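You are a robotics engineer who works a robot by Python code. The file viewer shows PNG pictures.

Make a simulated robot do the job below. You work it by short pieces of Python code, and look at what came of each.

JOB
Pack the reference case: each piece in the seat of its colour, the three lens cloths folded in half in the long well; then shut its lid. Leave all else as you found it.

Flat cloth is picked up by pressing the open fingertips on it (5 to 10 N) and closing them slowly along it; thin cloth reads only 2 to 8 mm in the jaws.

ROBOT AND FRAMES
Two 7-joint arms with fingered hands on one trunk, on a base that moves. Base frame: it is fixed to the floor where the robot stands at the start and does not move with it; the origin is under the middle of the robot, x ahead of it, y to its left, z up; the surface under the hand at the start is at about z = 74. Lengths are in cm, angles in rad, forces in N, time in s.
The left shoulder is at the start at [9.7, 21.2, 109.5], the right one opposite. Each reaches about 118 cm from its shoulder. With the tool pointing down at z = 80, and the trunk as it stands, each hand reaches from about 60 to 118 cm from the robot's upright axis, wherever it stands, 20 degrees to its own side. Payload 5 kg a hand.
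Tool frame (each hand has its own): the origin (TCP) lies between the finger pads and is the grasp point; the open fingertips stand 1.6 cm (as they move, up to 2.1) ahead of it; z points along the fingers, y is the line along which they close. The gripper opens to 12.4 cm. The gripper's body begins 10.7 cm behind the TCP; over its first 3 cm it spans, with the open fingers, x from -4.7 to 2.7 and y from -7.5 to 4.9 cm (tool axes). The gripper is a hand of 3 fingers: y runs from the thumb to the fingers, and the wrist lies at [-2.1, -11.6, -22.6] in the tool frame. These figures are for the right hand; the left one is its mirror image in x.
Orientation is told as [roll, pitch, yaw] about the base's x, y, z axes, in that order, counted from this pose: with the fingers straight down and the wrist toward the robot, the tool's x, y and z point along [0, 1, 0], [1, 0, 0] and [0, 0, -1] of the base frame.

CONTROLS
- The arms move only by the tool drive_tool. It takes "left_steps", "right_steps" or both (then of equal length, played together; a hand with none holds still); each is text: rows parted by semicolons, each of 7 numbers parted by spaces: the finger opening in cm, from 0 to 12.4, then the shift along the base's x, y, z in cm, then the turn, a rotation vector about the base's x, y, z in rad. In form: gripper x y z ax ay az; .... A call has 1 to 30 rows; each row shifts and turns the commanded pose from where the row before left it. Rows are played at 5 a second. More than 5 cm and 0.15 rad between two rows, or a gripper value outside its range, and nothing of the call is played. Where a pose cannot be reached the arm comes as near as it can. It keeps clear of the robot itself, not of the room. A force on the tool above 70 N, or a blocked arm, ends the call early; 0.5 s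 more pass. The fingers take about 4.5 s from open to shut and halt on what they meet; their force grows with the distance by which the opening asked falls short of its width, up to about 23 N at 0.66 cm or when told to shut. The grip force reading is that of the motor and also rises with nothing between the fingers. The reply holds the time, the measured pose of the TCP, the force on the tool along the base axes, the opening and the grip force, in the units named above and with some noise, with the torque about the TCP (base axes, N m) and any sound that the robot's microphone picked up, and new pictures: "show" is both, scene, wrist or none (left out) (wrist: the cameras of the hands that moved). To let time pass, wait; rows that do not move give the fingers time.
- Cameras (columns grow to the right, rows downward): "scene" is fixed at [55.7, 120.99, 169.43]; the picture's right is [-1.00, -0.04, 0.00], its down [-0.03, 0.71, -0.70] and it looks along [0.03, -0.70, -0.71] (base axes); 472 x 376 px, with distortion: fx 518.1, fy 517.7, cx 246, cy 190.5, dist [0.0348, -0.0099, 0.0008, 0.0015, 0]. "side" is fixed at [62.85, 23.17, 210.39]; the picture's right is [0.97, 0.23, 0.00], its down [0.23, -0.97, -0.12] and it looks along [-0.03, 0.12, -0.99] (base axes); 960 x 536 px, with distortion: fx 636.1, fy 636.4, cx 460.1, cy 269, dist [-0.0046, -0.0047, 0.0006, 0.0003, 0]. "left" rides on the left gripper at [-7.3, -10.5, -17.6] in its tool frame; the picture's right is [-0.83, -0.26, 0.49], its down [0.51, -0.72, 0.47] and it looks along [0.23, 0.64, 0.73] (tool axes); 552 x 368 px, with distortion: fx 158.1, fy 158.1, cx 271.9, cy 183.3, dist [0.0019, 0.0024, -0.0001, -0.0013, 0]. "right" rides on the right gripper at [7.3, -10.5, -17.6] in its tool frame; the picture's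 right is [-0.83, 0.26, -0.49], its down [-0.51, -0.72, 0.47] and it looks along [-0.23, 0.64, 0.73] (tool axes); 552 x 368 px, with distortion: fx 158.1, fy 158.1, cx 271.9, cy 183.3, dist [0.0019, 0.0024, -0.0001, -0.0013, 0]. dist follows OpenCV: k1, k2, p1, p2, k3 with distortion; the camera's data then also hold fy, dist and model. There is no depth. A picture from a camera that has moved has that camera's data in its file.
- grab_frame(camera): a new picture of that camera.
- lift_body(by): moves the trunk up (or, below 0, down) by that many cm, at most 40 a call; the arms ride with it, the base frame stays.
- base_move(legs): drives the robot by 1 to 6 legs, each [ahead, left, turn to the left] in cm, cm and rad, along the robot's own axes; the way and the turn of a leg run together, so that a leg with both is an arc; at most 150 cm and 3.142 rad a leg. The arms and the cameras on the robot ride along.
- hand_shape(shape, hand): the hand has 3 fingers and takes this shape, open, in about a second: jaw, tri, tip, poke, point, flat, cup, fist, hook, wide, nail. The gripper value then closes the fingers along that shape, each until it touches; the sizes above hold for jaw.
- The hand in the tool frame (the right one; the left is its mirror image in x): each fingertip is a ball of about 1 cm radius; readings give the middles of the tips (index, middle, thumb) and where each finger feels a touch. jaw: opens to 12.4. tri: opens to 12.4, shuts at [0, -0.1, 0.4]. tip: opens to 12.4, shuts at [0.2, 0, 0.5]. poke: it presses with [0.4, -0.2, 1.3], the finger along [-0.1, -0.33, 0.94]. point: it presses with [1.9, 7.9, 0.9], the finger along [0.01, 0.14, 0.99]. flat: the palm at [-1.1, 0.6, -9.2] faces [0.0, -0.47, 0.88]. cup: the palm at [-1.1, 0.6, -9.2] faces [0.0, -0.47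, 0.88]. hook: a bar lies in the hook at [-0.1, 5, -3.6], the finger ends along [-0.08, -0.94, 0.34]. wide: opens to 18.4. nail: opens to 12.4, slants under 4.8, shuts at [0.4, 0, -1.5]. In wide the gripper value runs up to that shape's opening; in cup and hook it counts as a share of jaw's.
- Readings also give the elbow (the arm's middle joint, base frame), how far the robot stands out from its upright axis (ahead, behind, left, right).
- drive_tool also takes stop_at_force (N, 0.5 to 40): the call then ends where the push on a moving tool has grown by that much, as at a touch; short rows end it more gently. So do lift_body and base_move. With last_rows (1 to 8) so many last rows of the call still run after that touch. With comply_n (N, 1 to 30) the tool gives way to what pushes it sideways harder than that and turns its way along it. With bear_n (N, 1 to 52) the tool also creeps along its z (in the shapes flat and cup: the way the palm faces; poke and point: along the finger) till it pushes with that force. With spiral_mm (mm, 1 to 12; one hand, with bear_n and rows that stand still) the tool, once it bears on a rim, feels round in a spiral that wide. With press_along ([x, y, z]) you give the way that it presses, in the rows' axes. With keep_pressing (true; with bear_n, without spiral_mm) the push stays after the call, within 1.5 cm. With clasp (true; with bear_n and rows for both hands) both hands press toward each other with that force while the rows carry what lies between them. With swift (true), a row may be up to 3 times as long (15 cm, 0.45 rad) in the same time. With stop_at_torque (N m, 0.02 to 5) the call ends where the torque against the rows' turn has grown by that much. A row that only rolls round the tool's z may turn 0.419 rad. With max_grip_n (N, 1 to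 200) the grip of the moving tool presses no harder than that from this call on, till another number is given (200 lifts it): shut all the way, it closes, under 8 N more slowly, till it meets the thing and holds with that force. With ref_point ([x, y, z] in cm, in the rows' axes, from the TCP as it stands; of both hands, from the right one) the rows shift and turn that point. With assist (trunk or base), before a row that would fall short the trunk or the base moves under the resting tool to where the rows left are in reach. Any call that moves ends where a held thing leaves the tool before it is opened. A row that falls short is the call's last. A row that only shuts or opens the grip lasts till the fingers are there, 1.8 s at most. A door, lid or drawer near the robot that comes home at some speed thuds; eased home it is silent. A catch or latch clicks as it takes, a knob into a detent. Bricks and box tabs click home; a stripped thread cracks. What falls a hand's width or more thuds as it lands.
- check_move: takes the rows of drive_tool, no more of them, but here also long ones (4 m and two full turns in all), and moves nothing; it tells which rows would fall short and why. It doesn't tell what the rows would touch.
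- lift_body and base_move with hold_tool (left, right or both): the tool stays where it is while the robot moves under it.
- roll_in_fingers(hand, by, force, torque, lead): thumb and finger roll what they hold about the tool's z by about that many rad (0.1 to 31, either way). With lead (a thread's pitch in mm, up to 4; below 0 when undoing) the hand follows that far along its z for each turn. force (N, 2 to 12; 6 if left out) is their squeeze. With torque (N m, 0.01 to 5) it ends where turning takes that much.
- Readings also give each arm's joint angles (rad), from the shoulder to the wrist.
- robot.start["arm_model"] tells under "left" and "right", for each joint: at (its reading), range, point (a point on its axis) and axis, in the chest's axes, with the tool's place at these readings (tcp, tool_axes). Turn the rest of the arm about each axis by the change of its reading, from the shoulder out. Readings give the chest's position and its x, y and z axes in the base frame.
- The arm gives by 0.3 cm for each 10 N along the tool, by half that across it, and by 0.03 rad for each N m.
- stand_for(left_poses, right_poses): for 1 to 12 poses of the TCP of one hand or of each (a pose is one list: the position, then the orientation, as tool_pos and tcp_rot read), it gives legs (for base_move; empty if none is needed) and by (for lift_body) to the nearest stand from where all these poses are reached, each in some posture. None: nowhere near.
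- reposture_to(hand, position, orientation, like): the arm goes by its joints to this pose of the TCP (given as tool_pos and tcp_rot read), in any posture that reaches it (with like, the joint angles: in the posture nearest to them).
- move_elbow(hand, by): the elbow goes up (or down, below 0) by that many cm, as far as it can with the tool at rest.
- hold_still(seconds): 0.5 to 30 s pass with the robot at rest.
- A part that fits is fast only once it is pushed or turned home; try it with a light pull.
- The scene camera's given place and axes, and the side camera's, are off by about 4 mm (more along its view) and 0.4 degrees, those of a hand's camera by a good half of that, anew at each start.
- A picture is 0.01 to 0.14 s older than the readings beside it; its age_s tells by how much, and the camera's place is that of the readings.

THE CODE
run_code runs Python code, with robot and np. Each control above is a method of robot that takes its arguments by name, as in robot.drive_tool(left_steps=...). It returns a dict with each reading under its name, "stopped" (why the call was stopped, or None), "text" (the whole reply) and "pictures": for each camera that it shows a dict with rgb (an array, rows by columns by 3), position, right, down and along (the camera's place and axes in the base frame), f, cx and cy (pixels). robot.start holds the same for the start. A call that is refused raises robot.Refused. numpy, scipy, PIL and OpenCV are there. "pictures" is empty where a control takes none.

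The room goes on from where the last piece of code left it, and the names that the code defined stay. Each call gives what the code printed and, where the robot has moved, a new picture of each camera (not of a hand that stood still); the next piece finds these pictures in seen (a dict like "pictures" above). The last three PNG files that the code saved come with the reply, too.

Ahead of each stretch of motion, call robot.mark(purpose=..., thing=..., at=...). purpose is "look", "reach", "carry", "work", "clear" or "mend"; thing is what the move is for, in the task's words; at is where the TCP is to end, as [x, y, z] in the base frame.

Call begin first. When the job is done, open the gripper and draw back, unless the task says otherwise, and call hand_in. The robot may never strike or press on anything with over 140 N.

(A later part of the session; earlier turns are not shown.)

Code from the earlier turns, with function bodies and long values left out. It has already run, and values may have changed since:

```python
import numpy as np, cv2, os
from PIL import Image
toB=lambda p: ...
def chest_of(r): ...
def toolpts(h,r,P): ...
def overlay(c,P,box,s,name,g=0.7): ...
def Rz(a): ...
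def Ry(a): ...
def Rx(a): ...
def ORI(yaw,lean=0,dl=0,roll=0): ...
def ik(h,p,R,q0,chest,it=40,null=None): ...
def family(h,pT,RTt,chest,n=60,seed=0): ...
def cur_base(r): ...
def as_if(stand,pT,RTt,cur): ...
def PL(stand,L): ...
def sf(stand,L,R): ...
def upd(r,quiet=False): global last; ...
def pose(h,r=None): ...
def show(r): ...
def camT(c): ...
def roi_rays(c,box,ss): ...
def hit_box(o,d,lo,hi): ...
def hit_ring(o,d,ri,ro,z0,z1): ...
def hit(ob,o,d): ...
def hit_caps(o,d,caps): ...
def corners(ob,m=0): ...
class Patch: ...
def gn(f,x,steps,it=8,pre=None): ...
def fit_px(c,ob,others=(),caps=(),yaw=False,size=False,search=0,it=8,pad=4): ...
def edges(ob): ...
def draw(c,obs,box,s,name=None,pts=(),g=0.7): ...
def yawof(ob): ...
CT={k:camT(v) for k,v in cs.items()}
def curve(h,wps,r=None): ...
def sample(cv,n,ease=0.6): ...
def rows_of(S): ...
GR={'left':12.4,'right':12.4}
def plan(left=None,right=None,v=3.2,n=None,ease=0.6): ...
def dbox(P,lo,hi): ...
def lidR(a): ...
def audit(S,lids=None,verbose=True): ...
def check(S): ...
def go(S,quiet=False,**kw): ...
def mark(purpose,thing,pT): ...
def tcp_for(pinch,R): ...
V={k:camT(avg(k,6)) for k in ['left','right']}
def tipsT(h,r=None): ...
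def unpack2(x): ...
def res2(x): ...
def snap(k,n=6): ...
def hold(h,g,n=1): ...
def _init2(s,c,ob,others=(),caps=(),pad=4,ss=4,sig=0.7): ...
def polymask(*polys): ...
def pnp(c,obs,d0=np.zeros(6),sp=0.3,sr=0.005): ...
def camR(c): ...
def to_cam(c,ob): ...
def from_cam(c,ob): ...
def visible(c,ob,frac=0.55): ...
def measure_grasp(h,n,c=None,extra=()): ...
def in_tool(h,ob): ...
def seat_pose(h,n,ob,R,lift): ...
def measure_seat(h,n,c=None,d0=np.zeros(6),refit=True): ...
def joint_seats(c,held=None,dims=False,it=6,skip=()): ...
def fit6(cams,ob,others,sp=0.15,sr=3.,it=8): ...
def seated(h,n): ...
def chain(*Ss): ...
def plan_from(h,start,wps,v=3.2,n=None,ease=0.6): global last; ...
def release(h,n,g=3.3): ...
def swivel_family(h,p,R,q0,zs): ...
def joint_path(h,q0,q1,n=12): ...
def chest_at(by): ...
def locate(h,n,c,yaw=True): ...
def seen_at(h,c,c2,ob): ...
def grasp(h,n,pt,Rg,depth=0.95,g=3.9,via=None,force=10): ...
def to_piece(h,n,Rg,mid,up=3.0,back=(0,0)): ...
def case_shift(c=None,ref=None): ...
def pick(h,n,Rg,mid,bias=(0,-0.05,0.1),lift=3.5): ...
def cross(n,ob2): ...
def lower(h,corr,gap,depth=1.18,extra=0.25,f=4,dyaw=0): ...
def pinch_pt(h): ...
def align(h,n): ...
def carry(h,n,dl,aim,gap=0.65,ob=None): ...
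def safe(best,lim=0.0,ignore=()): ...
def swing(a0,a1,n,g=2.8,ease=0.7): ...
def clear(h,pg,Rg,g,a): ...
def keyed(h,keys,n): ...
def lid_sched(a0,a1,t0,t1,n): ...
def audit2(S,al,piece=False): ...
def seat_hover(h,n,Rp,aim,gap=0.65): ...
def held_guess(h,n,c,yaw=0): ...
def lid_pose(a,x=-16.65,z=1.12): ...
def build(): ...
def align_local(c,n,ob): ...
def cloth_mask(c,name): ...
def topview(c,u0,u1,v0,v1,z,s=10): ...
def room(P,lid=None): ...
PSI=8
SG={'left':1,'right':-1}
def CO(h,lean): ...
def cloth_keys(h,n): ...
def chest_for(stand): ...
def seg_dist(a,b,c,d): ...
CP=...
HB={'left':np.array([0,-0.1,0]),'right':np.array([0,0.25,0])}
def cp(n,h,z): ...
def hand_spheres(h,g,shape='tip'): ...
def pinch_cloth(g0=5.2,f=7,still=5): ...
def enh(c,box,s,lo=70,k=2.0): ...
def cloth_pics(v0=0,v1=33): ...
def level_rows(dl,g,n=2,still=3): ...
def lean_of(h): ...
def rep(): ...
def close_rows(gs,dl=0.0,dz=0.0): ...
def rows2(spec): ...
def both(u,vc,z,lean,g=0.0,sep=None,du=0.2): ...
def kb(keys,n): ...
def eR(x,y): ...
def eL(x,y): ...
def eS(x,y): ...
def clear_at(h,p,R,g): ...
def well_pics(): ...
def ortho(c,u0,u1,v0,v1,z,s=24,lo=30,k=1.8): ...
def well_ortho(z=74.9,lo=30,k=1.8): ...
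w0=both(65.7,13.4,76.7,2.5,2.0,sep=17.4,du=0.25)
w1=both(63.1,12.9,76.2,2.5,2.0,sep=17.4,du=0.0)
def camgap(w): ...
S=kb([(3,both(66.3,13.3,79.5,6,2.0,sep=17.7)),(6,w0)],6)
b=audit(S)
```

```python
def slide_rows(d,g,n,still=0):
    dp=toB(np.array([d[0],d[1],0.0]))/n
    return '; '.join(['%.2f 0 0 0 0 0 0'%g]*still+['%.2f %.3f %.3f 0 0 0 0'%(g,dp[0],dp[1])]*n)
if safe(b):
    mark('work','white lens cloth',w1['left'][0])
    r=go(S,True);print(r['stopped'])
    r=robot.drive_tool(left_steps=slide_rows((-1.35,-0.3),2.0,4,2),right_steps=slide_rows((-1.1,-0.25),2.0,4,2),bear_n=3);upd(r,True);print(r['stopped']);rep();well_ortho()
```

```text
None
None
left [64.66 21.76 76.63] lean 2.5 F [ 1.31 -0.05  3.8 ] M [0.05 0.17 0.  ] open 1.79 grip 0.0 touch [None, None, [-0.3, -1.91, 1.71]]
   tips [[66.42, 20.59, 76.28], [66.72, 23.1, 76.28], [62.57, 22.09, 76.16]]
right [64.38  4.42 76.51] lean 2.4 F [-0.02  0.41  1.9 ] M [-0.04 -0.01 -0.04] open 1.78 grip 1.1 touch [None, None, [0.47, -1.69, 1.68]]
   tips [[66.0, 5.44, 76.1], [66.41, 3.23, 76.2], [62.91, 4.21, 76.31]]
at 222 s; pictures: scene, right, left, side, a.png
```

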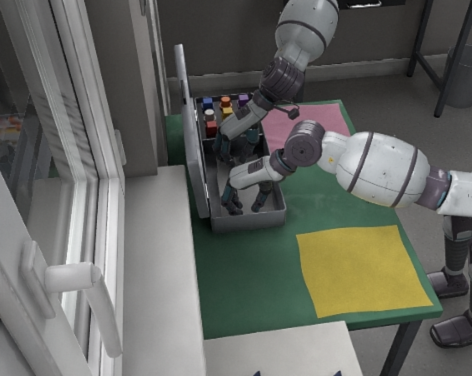

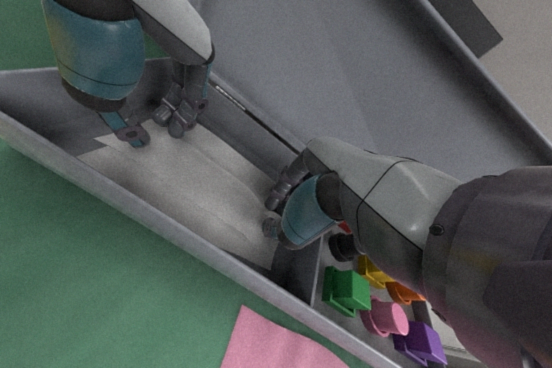

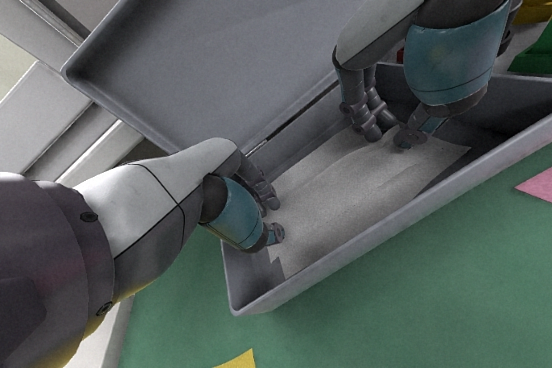

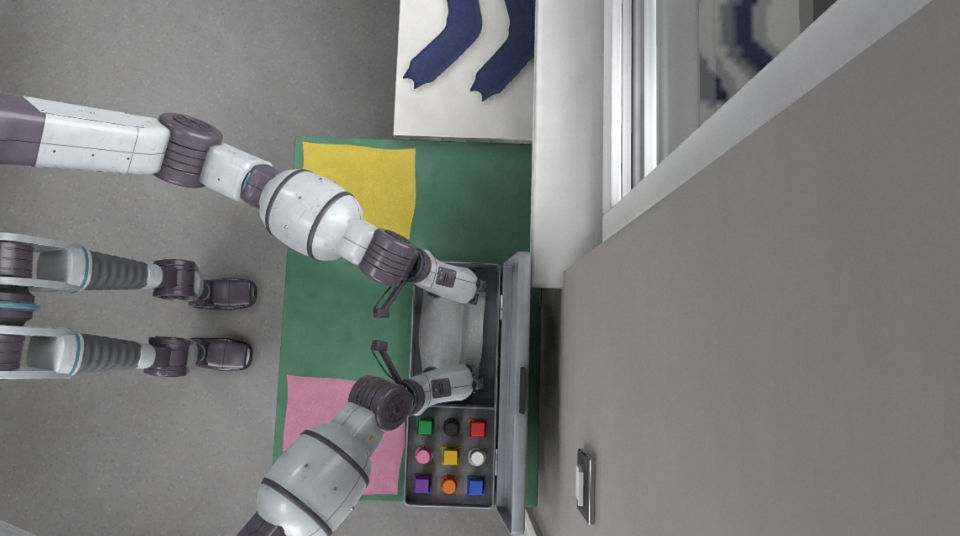

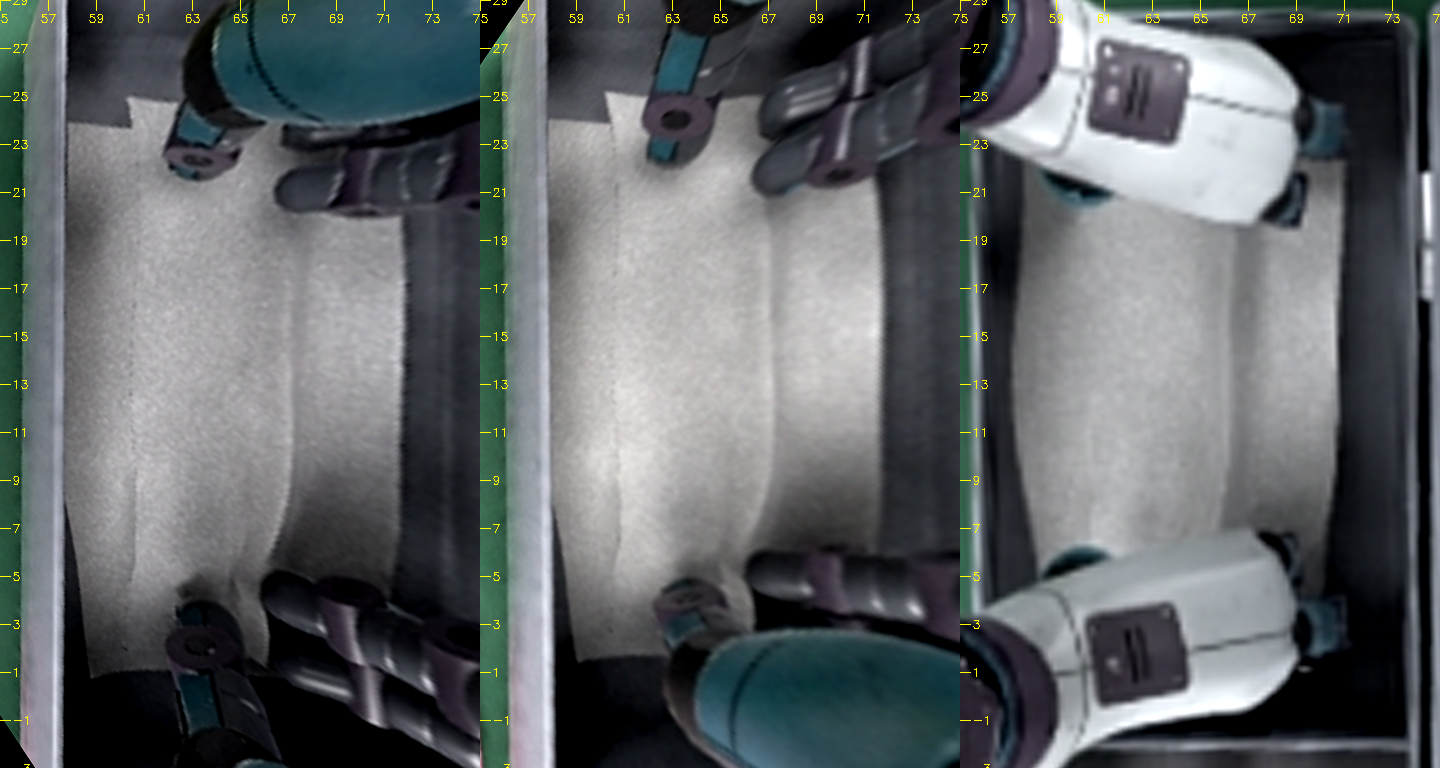

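```python
p,R=pose('left')
pe=np.array([65.35,p[1]+2.75,76.75])
S={'left':keyed('left',[(2,p+[0.2,0.5,1.0],CO('left',5),2.0),(4,pe+[0,-0.3,0.8],CO('left',7),2.0),(6,pe,CO('left',7),2.0)],6)}
b=audit(S);print(clear_at('left',pe+[-2.3,-0.2,-0.2],CO('left',7),2.0))
if safe(b):
    mark('work','white lens cloth',pe+[-2.3,-0.2,0])
    r=go(S,True);print(r['stopped']);rep();well_ortho()
```

```text
left 6 rows; ik err 0.00 end q [ 0.67  0.26 -0.53  1.46  0.15 -1.    0.39] end elbow [11.47 46.91 94.45] min elbow z 94 {'table': (1.0, 6, 10), 'case': (-0.0, 6, 18), 'lid': (3.0, 6, 19)}
{'table': (0.8, 10), 'case': (0.2, 18)}
None
left [65.25 24.48 76.76] lean 6.8 F [-0.33 -0.65  3.  ] M [-0.01  0.12  0.01] open 1.9 grip 0.1 touch [None, None, [-0.6, -2.59, 1.61]]
   tips [[67.04, 23.32, 76.54], [67.34, 25.83, 76.57], [63.21, 24.82, 76.13]]
right [64.37  4.44 76.61] lean 2.4 F [0.16 0.28 2.9 ] M [-0.02  0.04 -0.03] open 1.5 grip 0.6 touch [None, None, [0.47, -1.69, 1.68]]
   tips [[65.99, 5.46, 76.2], [66.29, 3.21, 76.28], [62.89, 4.27, 76.19]]
at 223 s; pictures: scene, left, side, a.png
```

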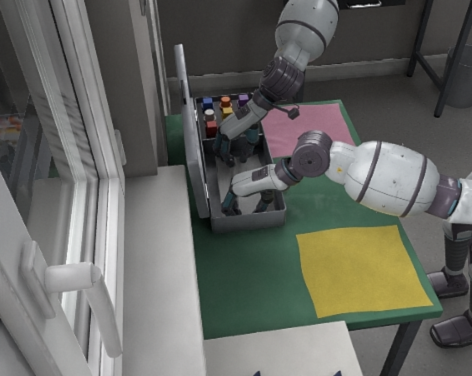

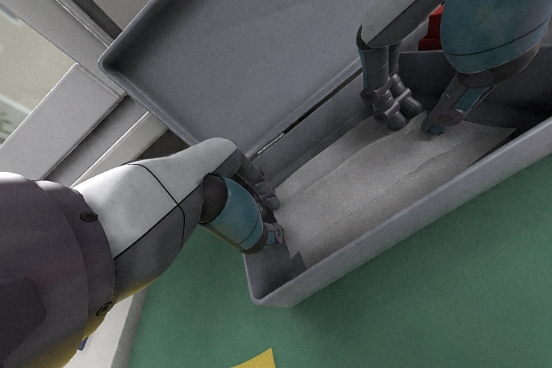

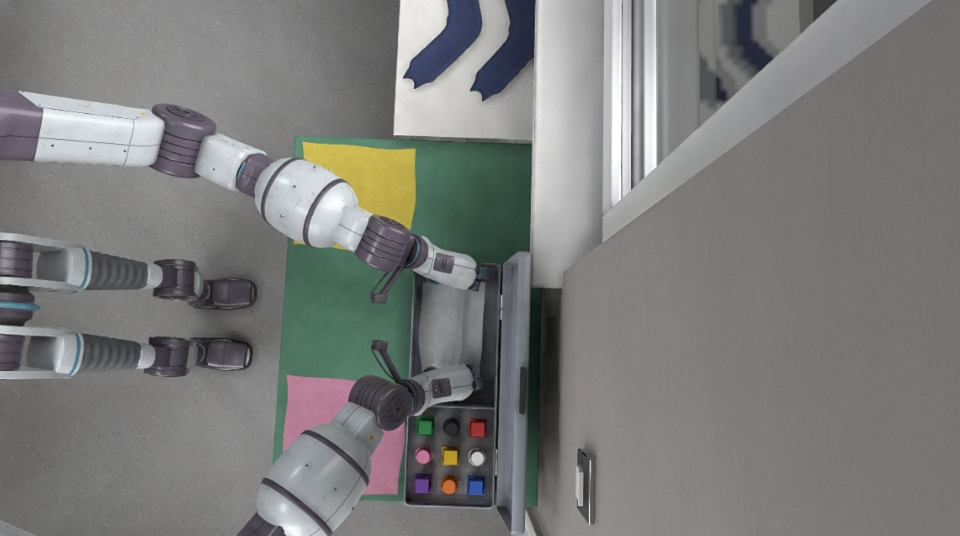

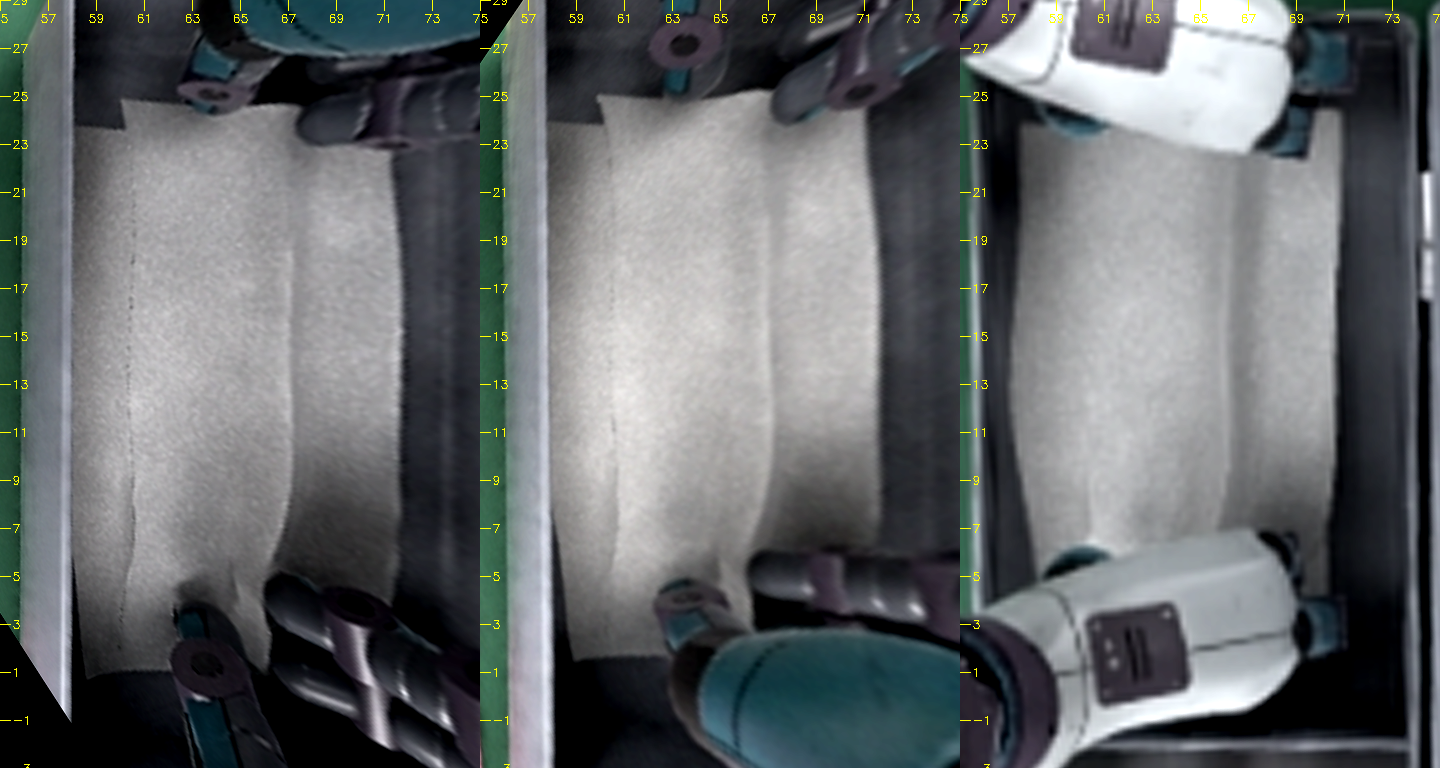

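```python
r=robot.drive_tool(left_steps=slide_rows((-1.1,-0.3),2.0,4,0),bear_n=3);upd(r,True);print(r['stopped']);rep();well_ortho()
```

```text
None
left [64.21 24.24 76.71] lean 6.9 F [ 1.79 -0.25  3.9 ] M [0.02 0.12 0.  ] open 1.92 grip 0.0 touch [None, None, [-0.35, -2.44, 1.58]]
   tips [[65.99, 23.08, 76.49], [66.29, 25.59, 76.53], [62.24, 24.51, 76.17]]
right [64.37  4.45 76.6 ] lean 2.4 F [0.02 0.1  4.6 ] M [-0.05  0.08 -0.02] open 1.5 grip 0.1 touch [None, None, [0.5, -1.99, 1.61]]
   tips [[65.99, 5.47, 76.19], [66.29, 3.22, 76.27], [62.89, 4.28, 76.18]]
at 225 s; pictures: scene, left, side, a.png
```

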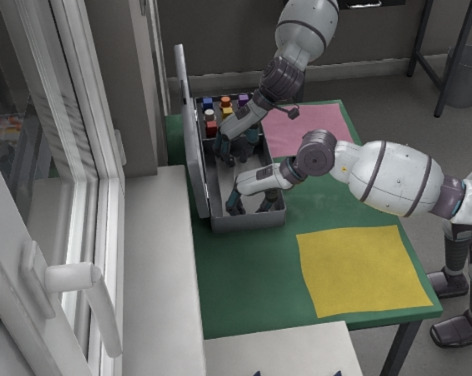

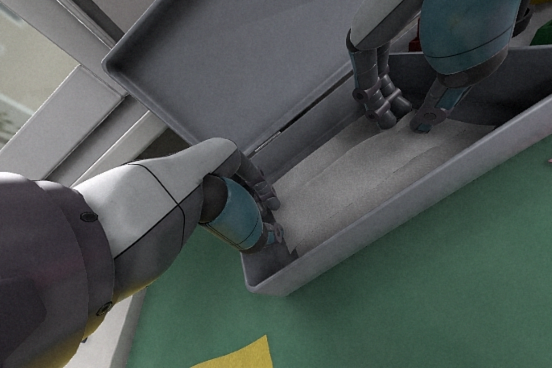

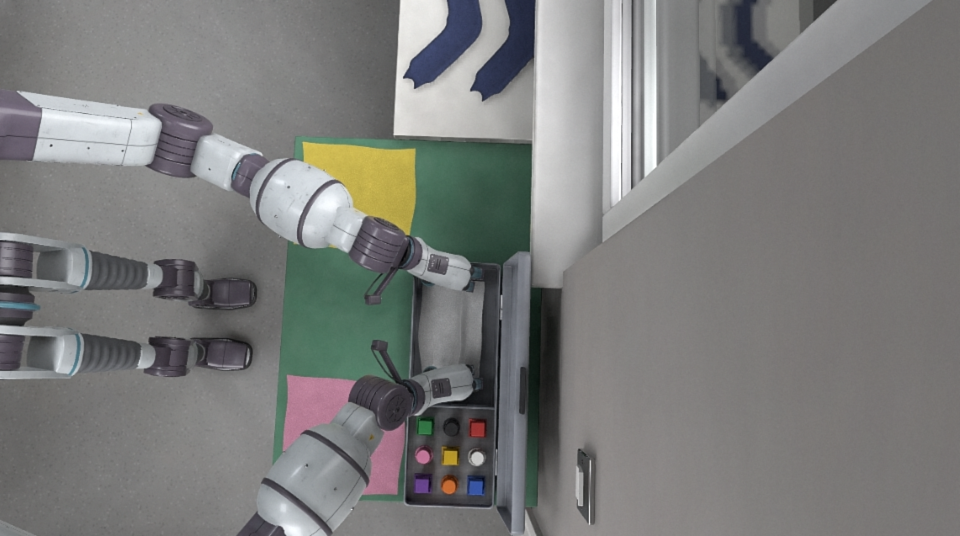

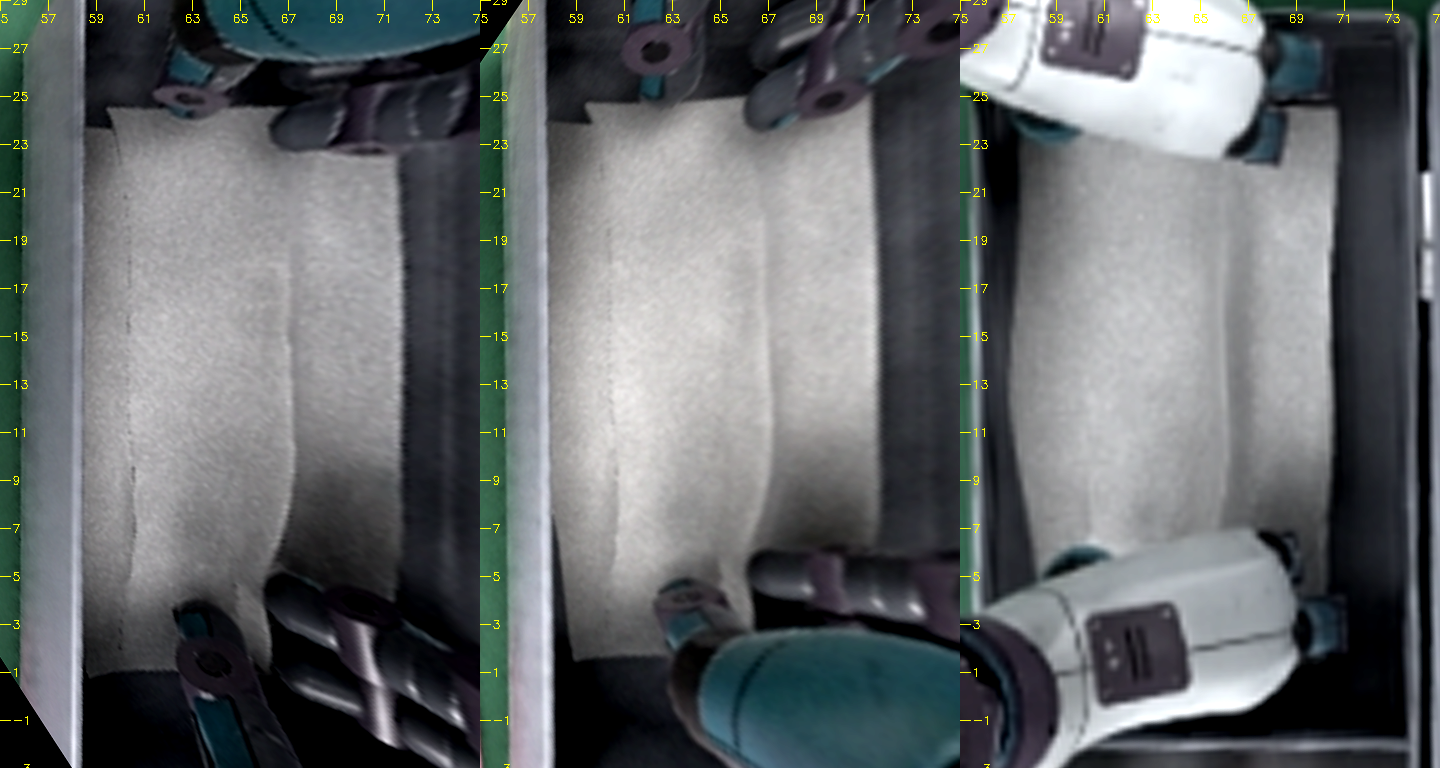

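```python
p,R=pose('left');print(clear_at('left',p+[-1.5,-0.5,0],R,2.0))
r=robot.drive_tool(left_steps=slide_rows((-1.5,-0.5),2.0,5,0),bear_n=3);upd(r,True);print(r['stopped']);rep();well_ortho()
```

```text
{'table': (0.9, 10), 'case': (0.7, 18)}
None
left [62.64 23.7  76.78] lean 6.8 F [1.49 0.32 4.5 ] M [ 0.03  0.16 -0.01] open 1.85 grip 0.1 touch [None, None, [-0.44, -2.62, 1.65]]
   tips [[64.43, 22.54, 76.56], [64.73, 25.05, 76.59], [60.63, 23.94, 76.22]]
right [64.37  4.44 76.6 ] lean 2.4 F [-0.2   0.04  3.5 ] M [-0.02  0.02 -0.02] open 1.5 grip 0.7 touch [None, None, [0.5, -1.99, 1.61]]
   tips [[65.99, 5.46, 76.19], [66.29, 3.21, 76.27], [62.89, 4.27, 76.18]]
at 226 s; pictures: scene, left, side, a.png
```

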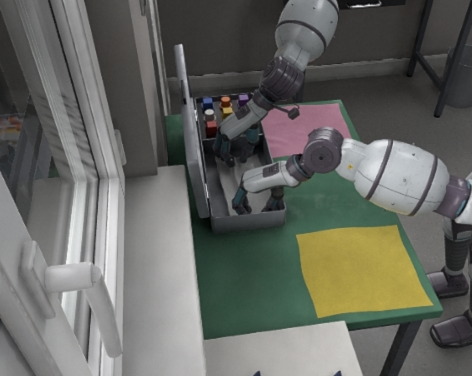

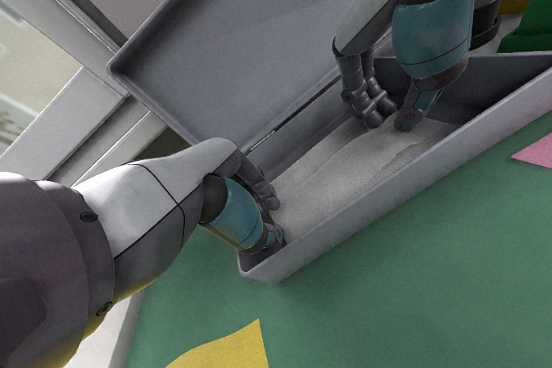

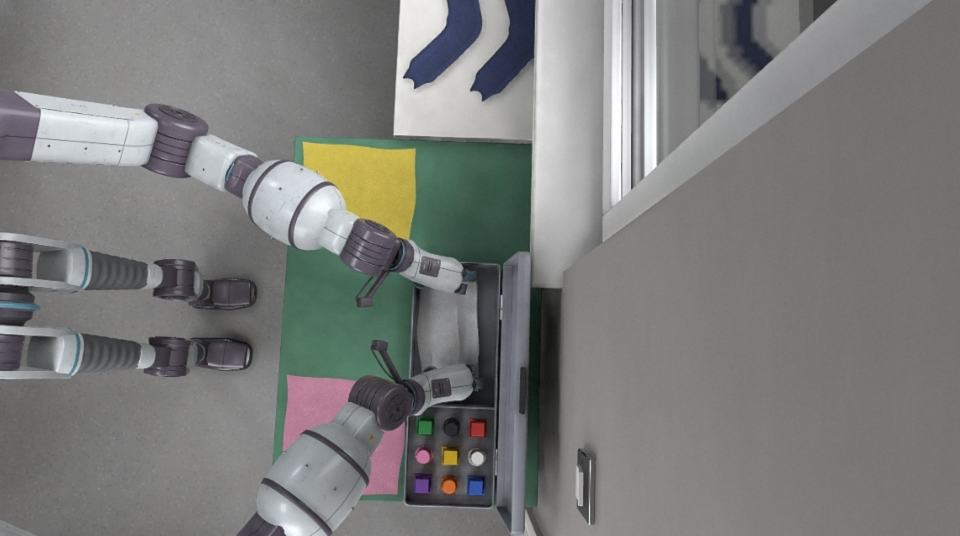

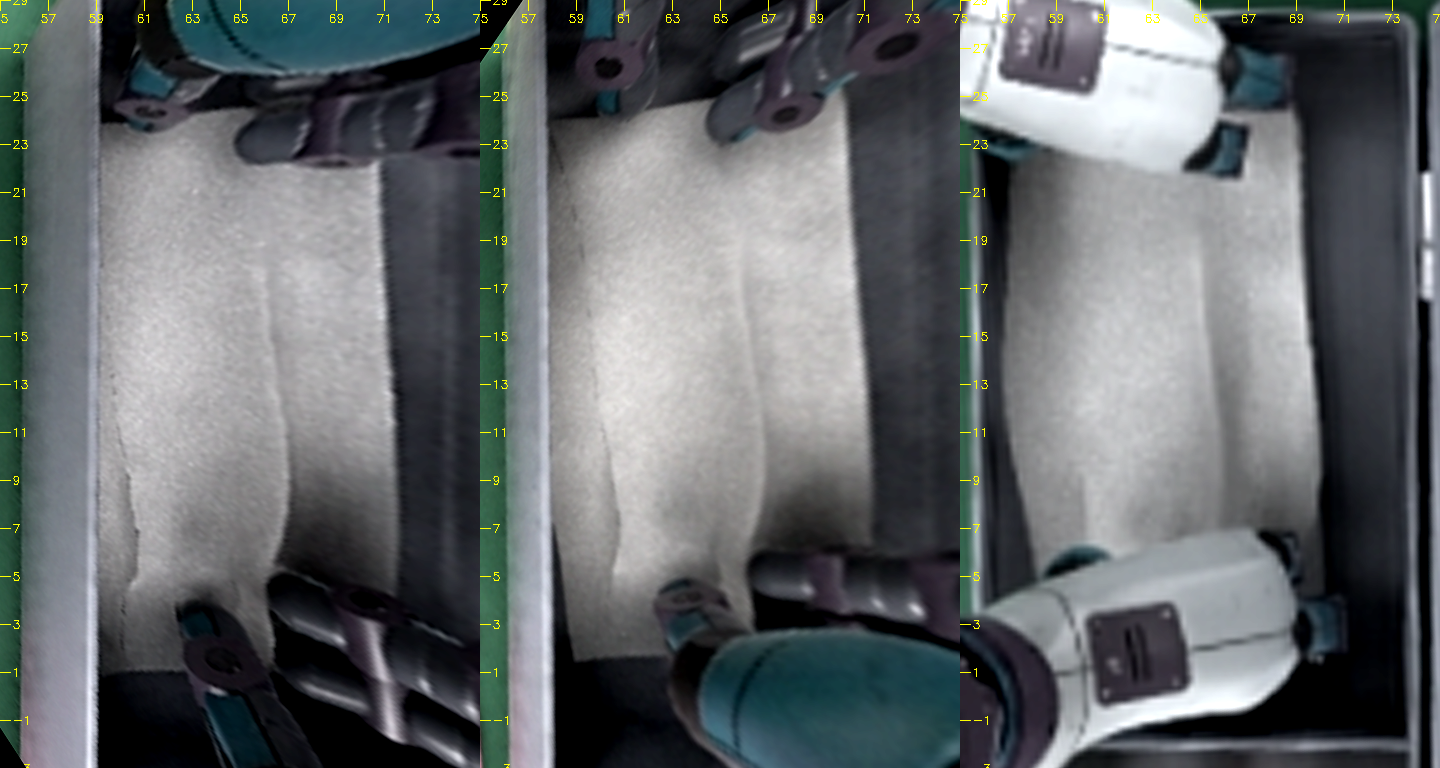

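```python
c0=V['side']|{k:CT['side'][k] for k in('position','right','down','along')}
print(CP,HB,PSI)
Image.fromarray(np.hstack([ortho(c0,27,58,-23,5,74.4,22,20,1.3),ortho(c0,27,58,27.5,55.5,74.4,22,20,1.3)])).save('a.png')
def edges(c,name,vs):
    tv,U,Vv=topview(c,26,58,vs[0]-3,vs[-1]+3,74.4,s=20);f=cv2.GaussianBlur(tv,(0,0),1.5).astype(float)
    out=[]
    for v in vs:
        y=int((vs[-1]+3-v)*20);row=f[y-3:y+4,:,0].mean(0);lo,hi=np.median(row[50:60]),np.median(row[200:450]);th=(min(lo,60)+hi)/2
        i=320
        while row[i]>th: i-=1
        j=320
        while j<len(row)-1 and row[j]>th: j+=1
        out.append((v,round(26+i/20,2),round(26+j/20,2),round(26+(i+j)/40,2)))
    return out
for x in edges(c0,'pink',[-19.5,-18.3,-14,-9,-4,0.3,1.5]): print(x)
for x in edges(snap('side',6),'yellow',[31.3,32.5,37,42,47,51,52.3]): print(x)
```

```text
{'white': {'left': (42.15, 26.1), 'right': (41.75, 6.8)}, 'pink': {'left': (42.35, 0.6), 'right': (41.85, -18.6)}, 'yellow': {'left': (42.1, 51.3), 'right': (41.7, 32.2)}} {'left': array([ 0. , -0.1,  0. ]), 'right': array([0.  , 0.25, 0.  ])} 8
(-19.5, 29.25, 54.3, 41.77)
(-18.3, 29.35, 54.3, 41.83)
(-14, 29.85, 54.6, 42.23)
(-9, 29.8, 55.15, 42.48)
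(-4, 30.05, 54.85, 42.45)
(0.3, 30.0, 54.6, 42.3)
(1.5, 29.8, 54.6, 42.2)
(31.3, 41.25, 47.35, 44.3)
(32.5, 41.85, 44.2, 43.02)
(37, 29.55, 42.7, 36.12)
(42, 32.0, 55.05, 43.52)
(47, 25.95, 54.75, 40.35)
(51, 29.8, 54.55, 42.17)
(52.3, 29.65, 54.55, 42.1)
at 226 s; pictures: a.png
```

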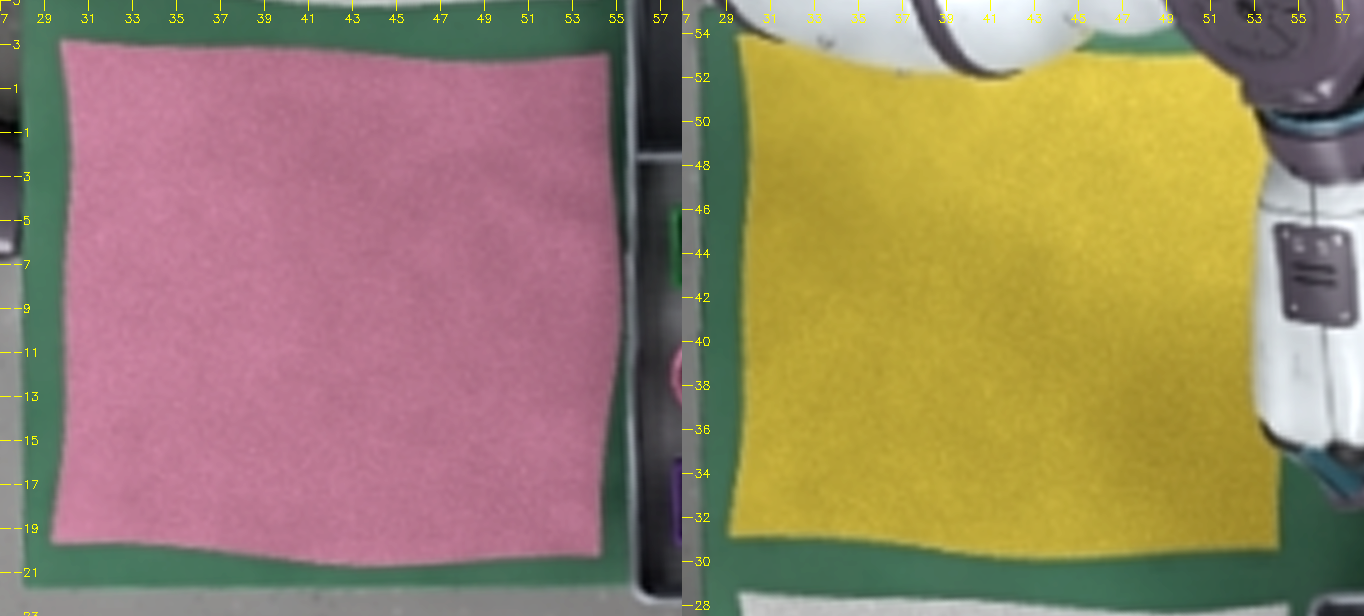

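```python
G0=4.6;LEAN={'left':1.8,'right':2.2};ZC={'left':76.3,'right':76.5}
def at_cloth(n,dz=0.0,lean=0.0,du=0.5,g=G0):
    return {h:(cp(n,h,ZC[h]+dz)+[du,0,0],CO(h,LEAN[h]+lean),g) for h in ('left','right')}
def off(w,d,g=None): return {h:(w[h][0]+np.array(d,float),w[h][1],w[h][2] if g is None else g) for h in w}
now=lambda: {h:(*pose(h),GR[h]) for h in ('left','right')}
w=now()
S=kb([(2,off(w,(0.4,0,2.6))),(4,both(63.0,13.3,83.2,5,2.2,sep=19.1)),(7,both(56.5,7.0,86.0,5,3.2,sep=19.0)),(12,off(at_cloth('pink',6.0,2),(1.8,2.0,0))),(14,at_cloth('pink',2.2,0.5)),(16,at_cloth('pink'))],16)
print([rows_of(L)[1] for L in S.values()]);b=audit(S);check(S)
```

```text
[np.True_, np.True_]
left 16 rows; ik err 0.00 end q [ 0.44  0.05 -0.8   1.75 -0.23 -1.34  0.68] end elbow [ 1.4  35.83 89.03] min elbow z 89 {'table': (0.6, 16, 10), 'case': (0.8, 1, 18), 'lid': (5.6, 0, 19)}
right 16 rows; ik err 0.00 end q [ 1.27  1.2  -1.81  1.95  0.21 -0.67  1.39] end elbow [  6.67 -49.48 124.14] min elbow z 118 {'table': (0.8, 16, 10), 'case': (2.9, 0, 19), 'lid': (3.5, 1, 19)}
check: every row is in reach
left fingertips at the last pose, as now bent (base frame): [[43.9, 7.9, 75.6], [43.8, 10.4, 75.6], [39.8, 8.6, 75.6]]
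right fingertips at the last pose, as now bent (base frame): [[46.5, -8.6, 75.8], [47.2, -10.8, 76.0], [43.6, -10.4, 75.9]]
at 226 s; pictures: scene, side
```

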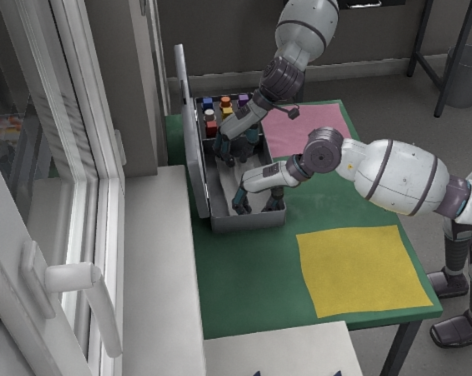

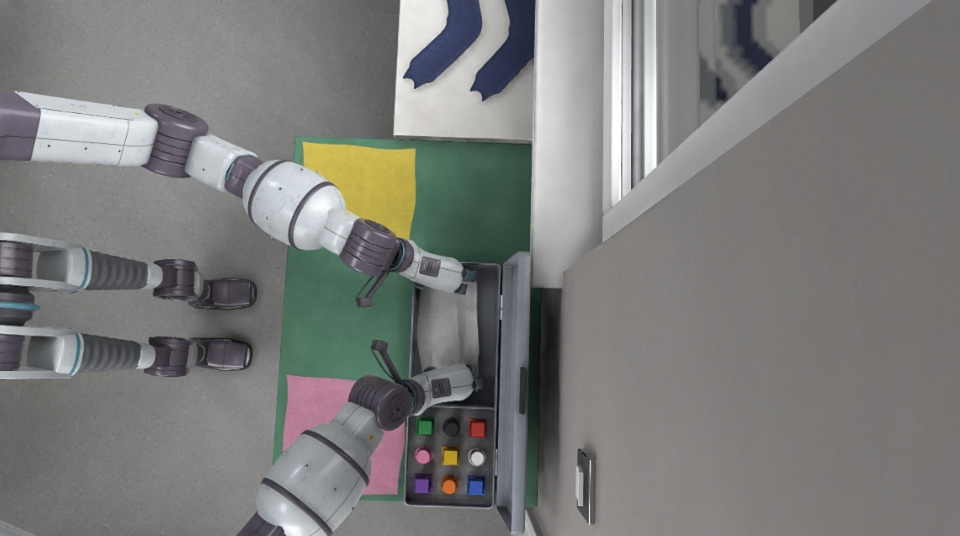

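```python
if safe(b):
    mark('reach','pink lens cloth',at_cloth('pink')['left'][0])
    r=go(S,True);print(r['stopped'])
    st='; '.join(['%.2f 0 0 0 0 0 0'%G0]*4)
    r=robot.drive_tool(left_steps=st,right_steps=st,bear_n=7);upd(r,True);print(r['stopped']);rep();cloth_pics(-25,8)
    Image.fromarray(np.hstack([np.array(Image.open('b.png')),np.array(Image.open('c.png'))])).save('b.png')
    Image.fromarray(ortho(snap('side',8),55,75,-3,29,75.0,24,30,1.6)).save('c.png')
```

```text
None
None
left [42.76  0.48 75.77] lean 1.5 F [ 0.61 -0.02  8.3 ] M [0.03 0.35 0.  ] open 4.52 grip 0.0 touch [None, None, [-0.53, -3.66, 1.61]]
   tips [[45.75, -0.83, 75.28], [46.21, 1.5, 75.4], [39.55, 0.88, 75.34]]
right [ 42.33 -18.35  75.94] lean 1.9 F [-1.18 -0.28  8.9 ] M [-0.1   0.19 -0.04] open 4.58 grip 0.0 touch [None, None, [0.6, -3.82, 1.55]]
   tips [[45.52, -17.12, 75.53], [45.81, -19.53, 75.58], [39.0, -18.84, 75.52]]
at 231 s; pictures: scene, right, left, side, a.png, b.png, c.png
```

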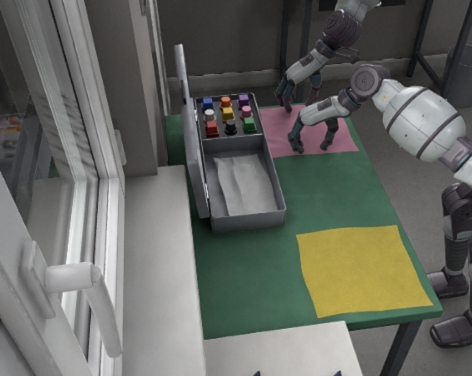

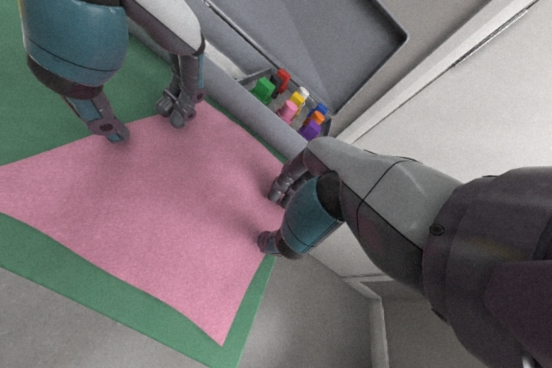

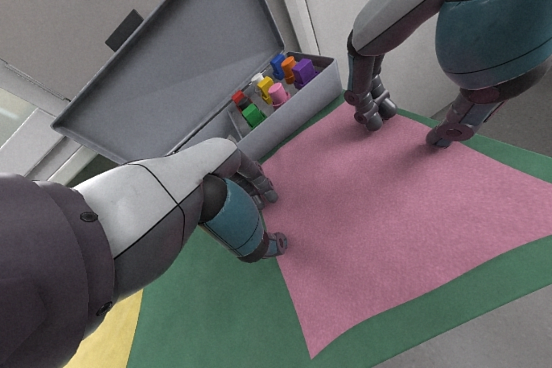

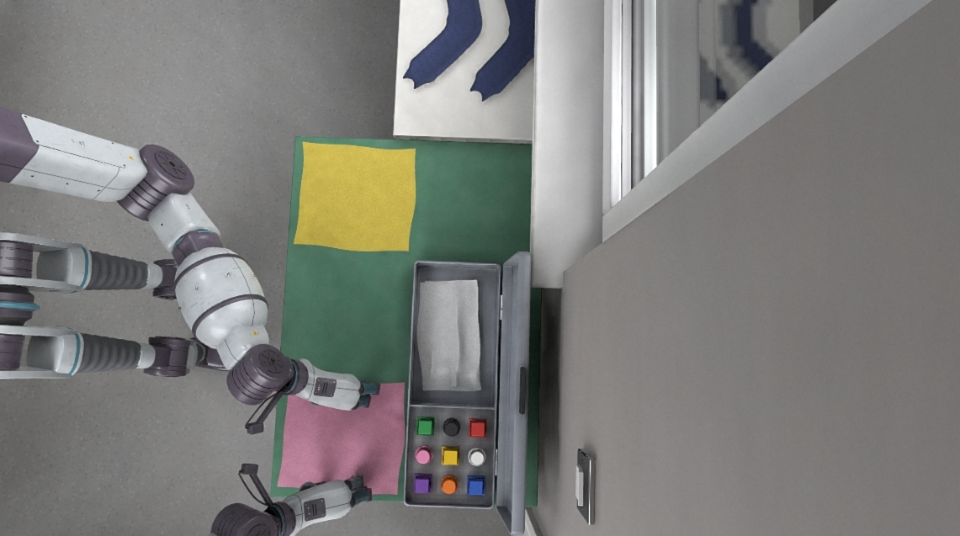

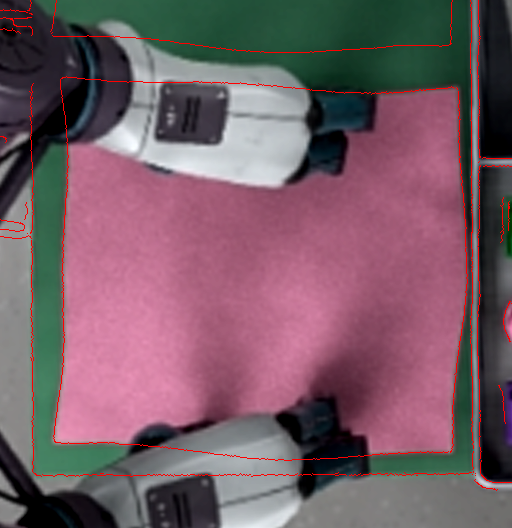

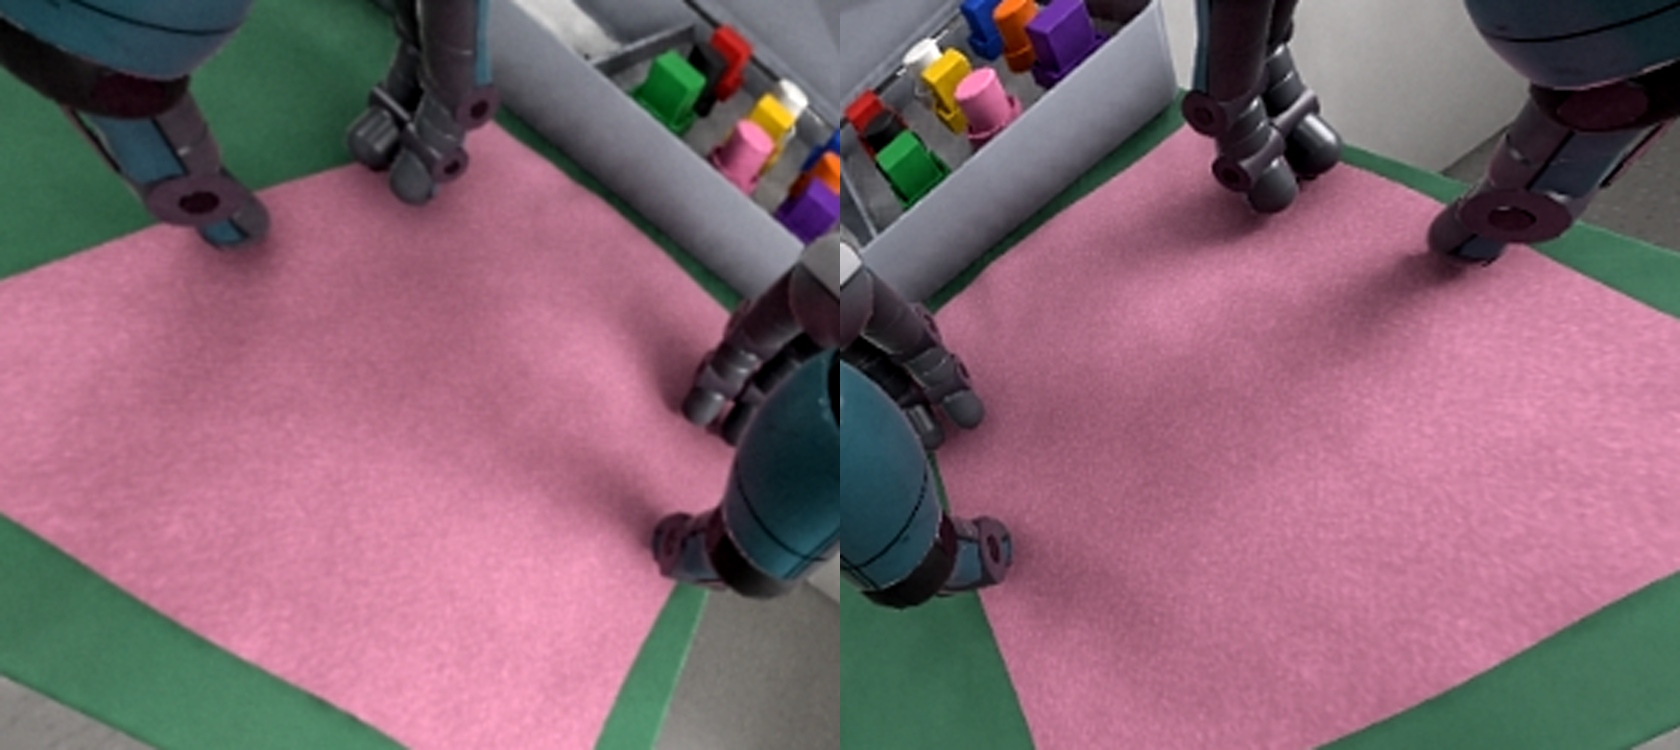

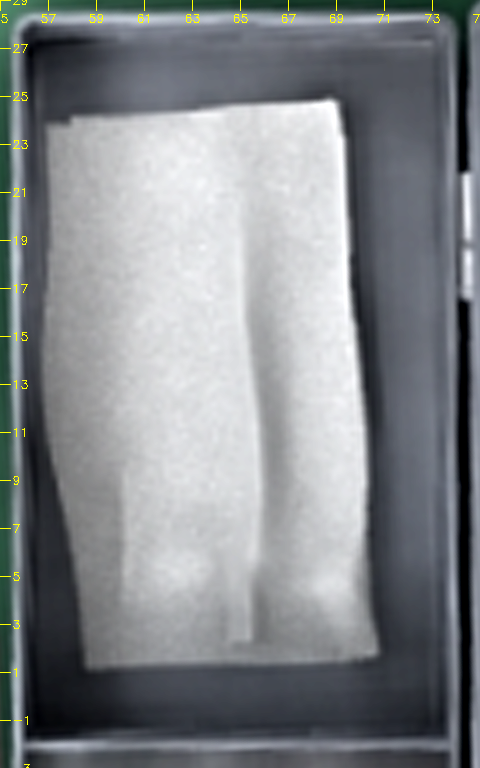

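```python
def gather(shift=2.9,n=10):
    dp=toB(np.array([shift/n,0,0.0]))
    rows='; '.join(['0 %.3f %.3f -0.03 0 0 0'%(dp[0],dp[1])]*n+['0 0 0 -0.02 0 0 0']*2)
    r=robot.drive_tool(left_steps=rows,right_steps=rows,bear_n=6,max_grip_n=7);GR.update(left=0.0,right=0.0);upd(r,True);print(r['stopped']);rep();return r
def cpics(v0,v1):
    cloth_pics(v0,v1);Image.fromarray(np.hstack([np.array(Image.open('b.png')),np.array(Image.open('c.png'))])).save('b.png')
    Image.fromarray(enh(snap('scene',6),(240,70,440,330),3,15,1.3)).save('c.png')
mark('work','pink lens cloth',pose('left')[0]+[2.9,0,0])
gather();cpics(-25,8)
```

```text
None
left [45.64  0.53 75.72] lean 1.8 F [-1.41  0.07  5.  ] M [-0.02  0.16  0.01] open 0.23 grip 6.9 touch [None, None, [-0.51, -2.31, 1.51]]
   tips [[45.29, -0.24, 75.37], [45.9, 2.0, 75.38], [43.72, 0.84, 75.39]]
right [ 45.18 -18.25  75.9 ] lean 2.1 F [-1.51 -0.42  4.9 ] M [-0.02  0.01  0.  ] open 0.2 grip 7.0 touch [None, None, [0.53, -2.68, 1.61]]
   tips [[44.76, -17.42, 75.6], [45.47, -19.81, 75.57], [43.12, -18.55, 75.51]]
at 234 s; pictures: scene, right, left, side, a.png, b.png, c.png
```

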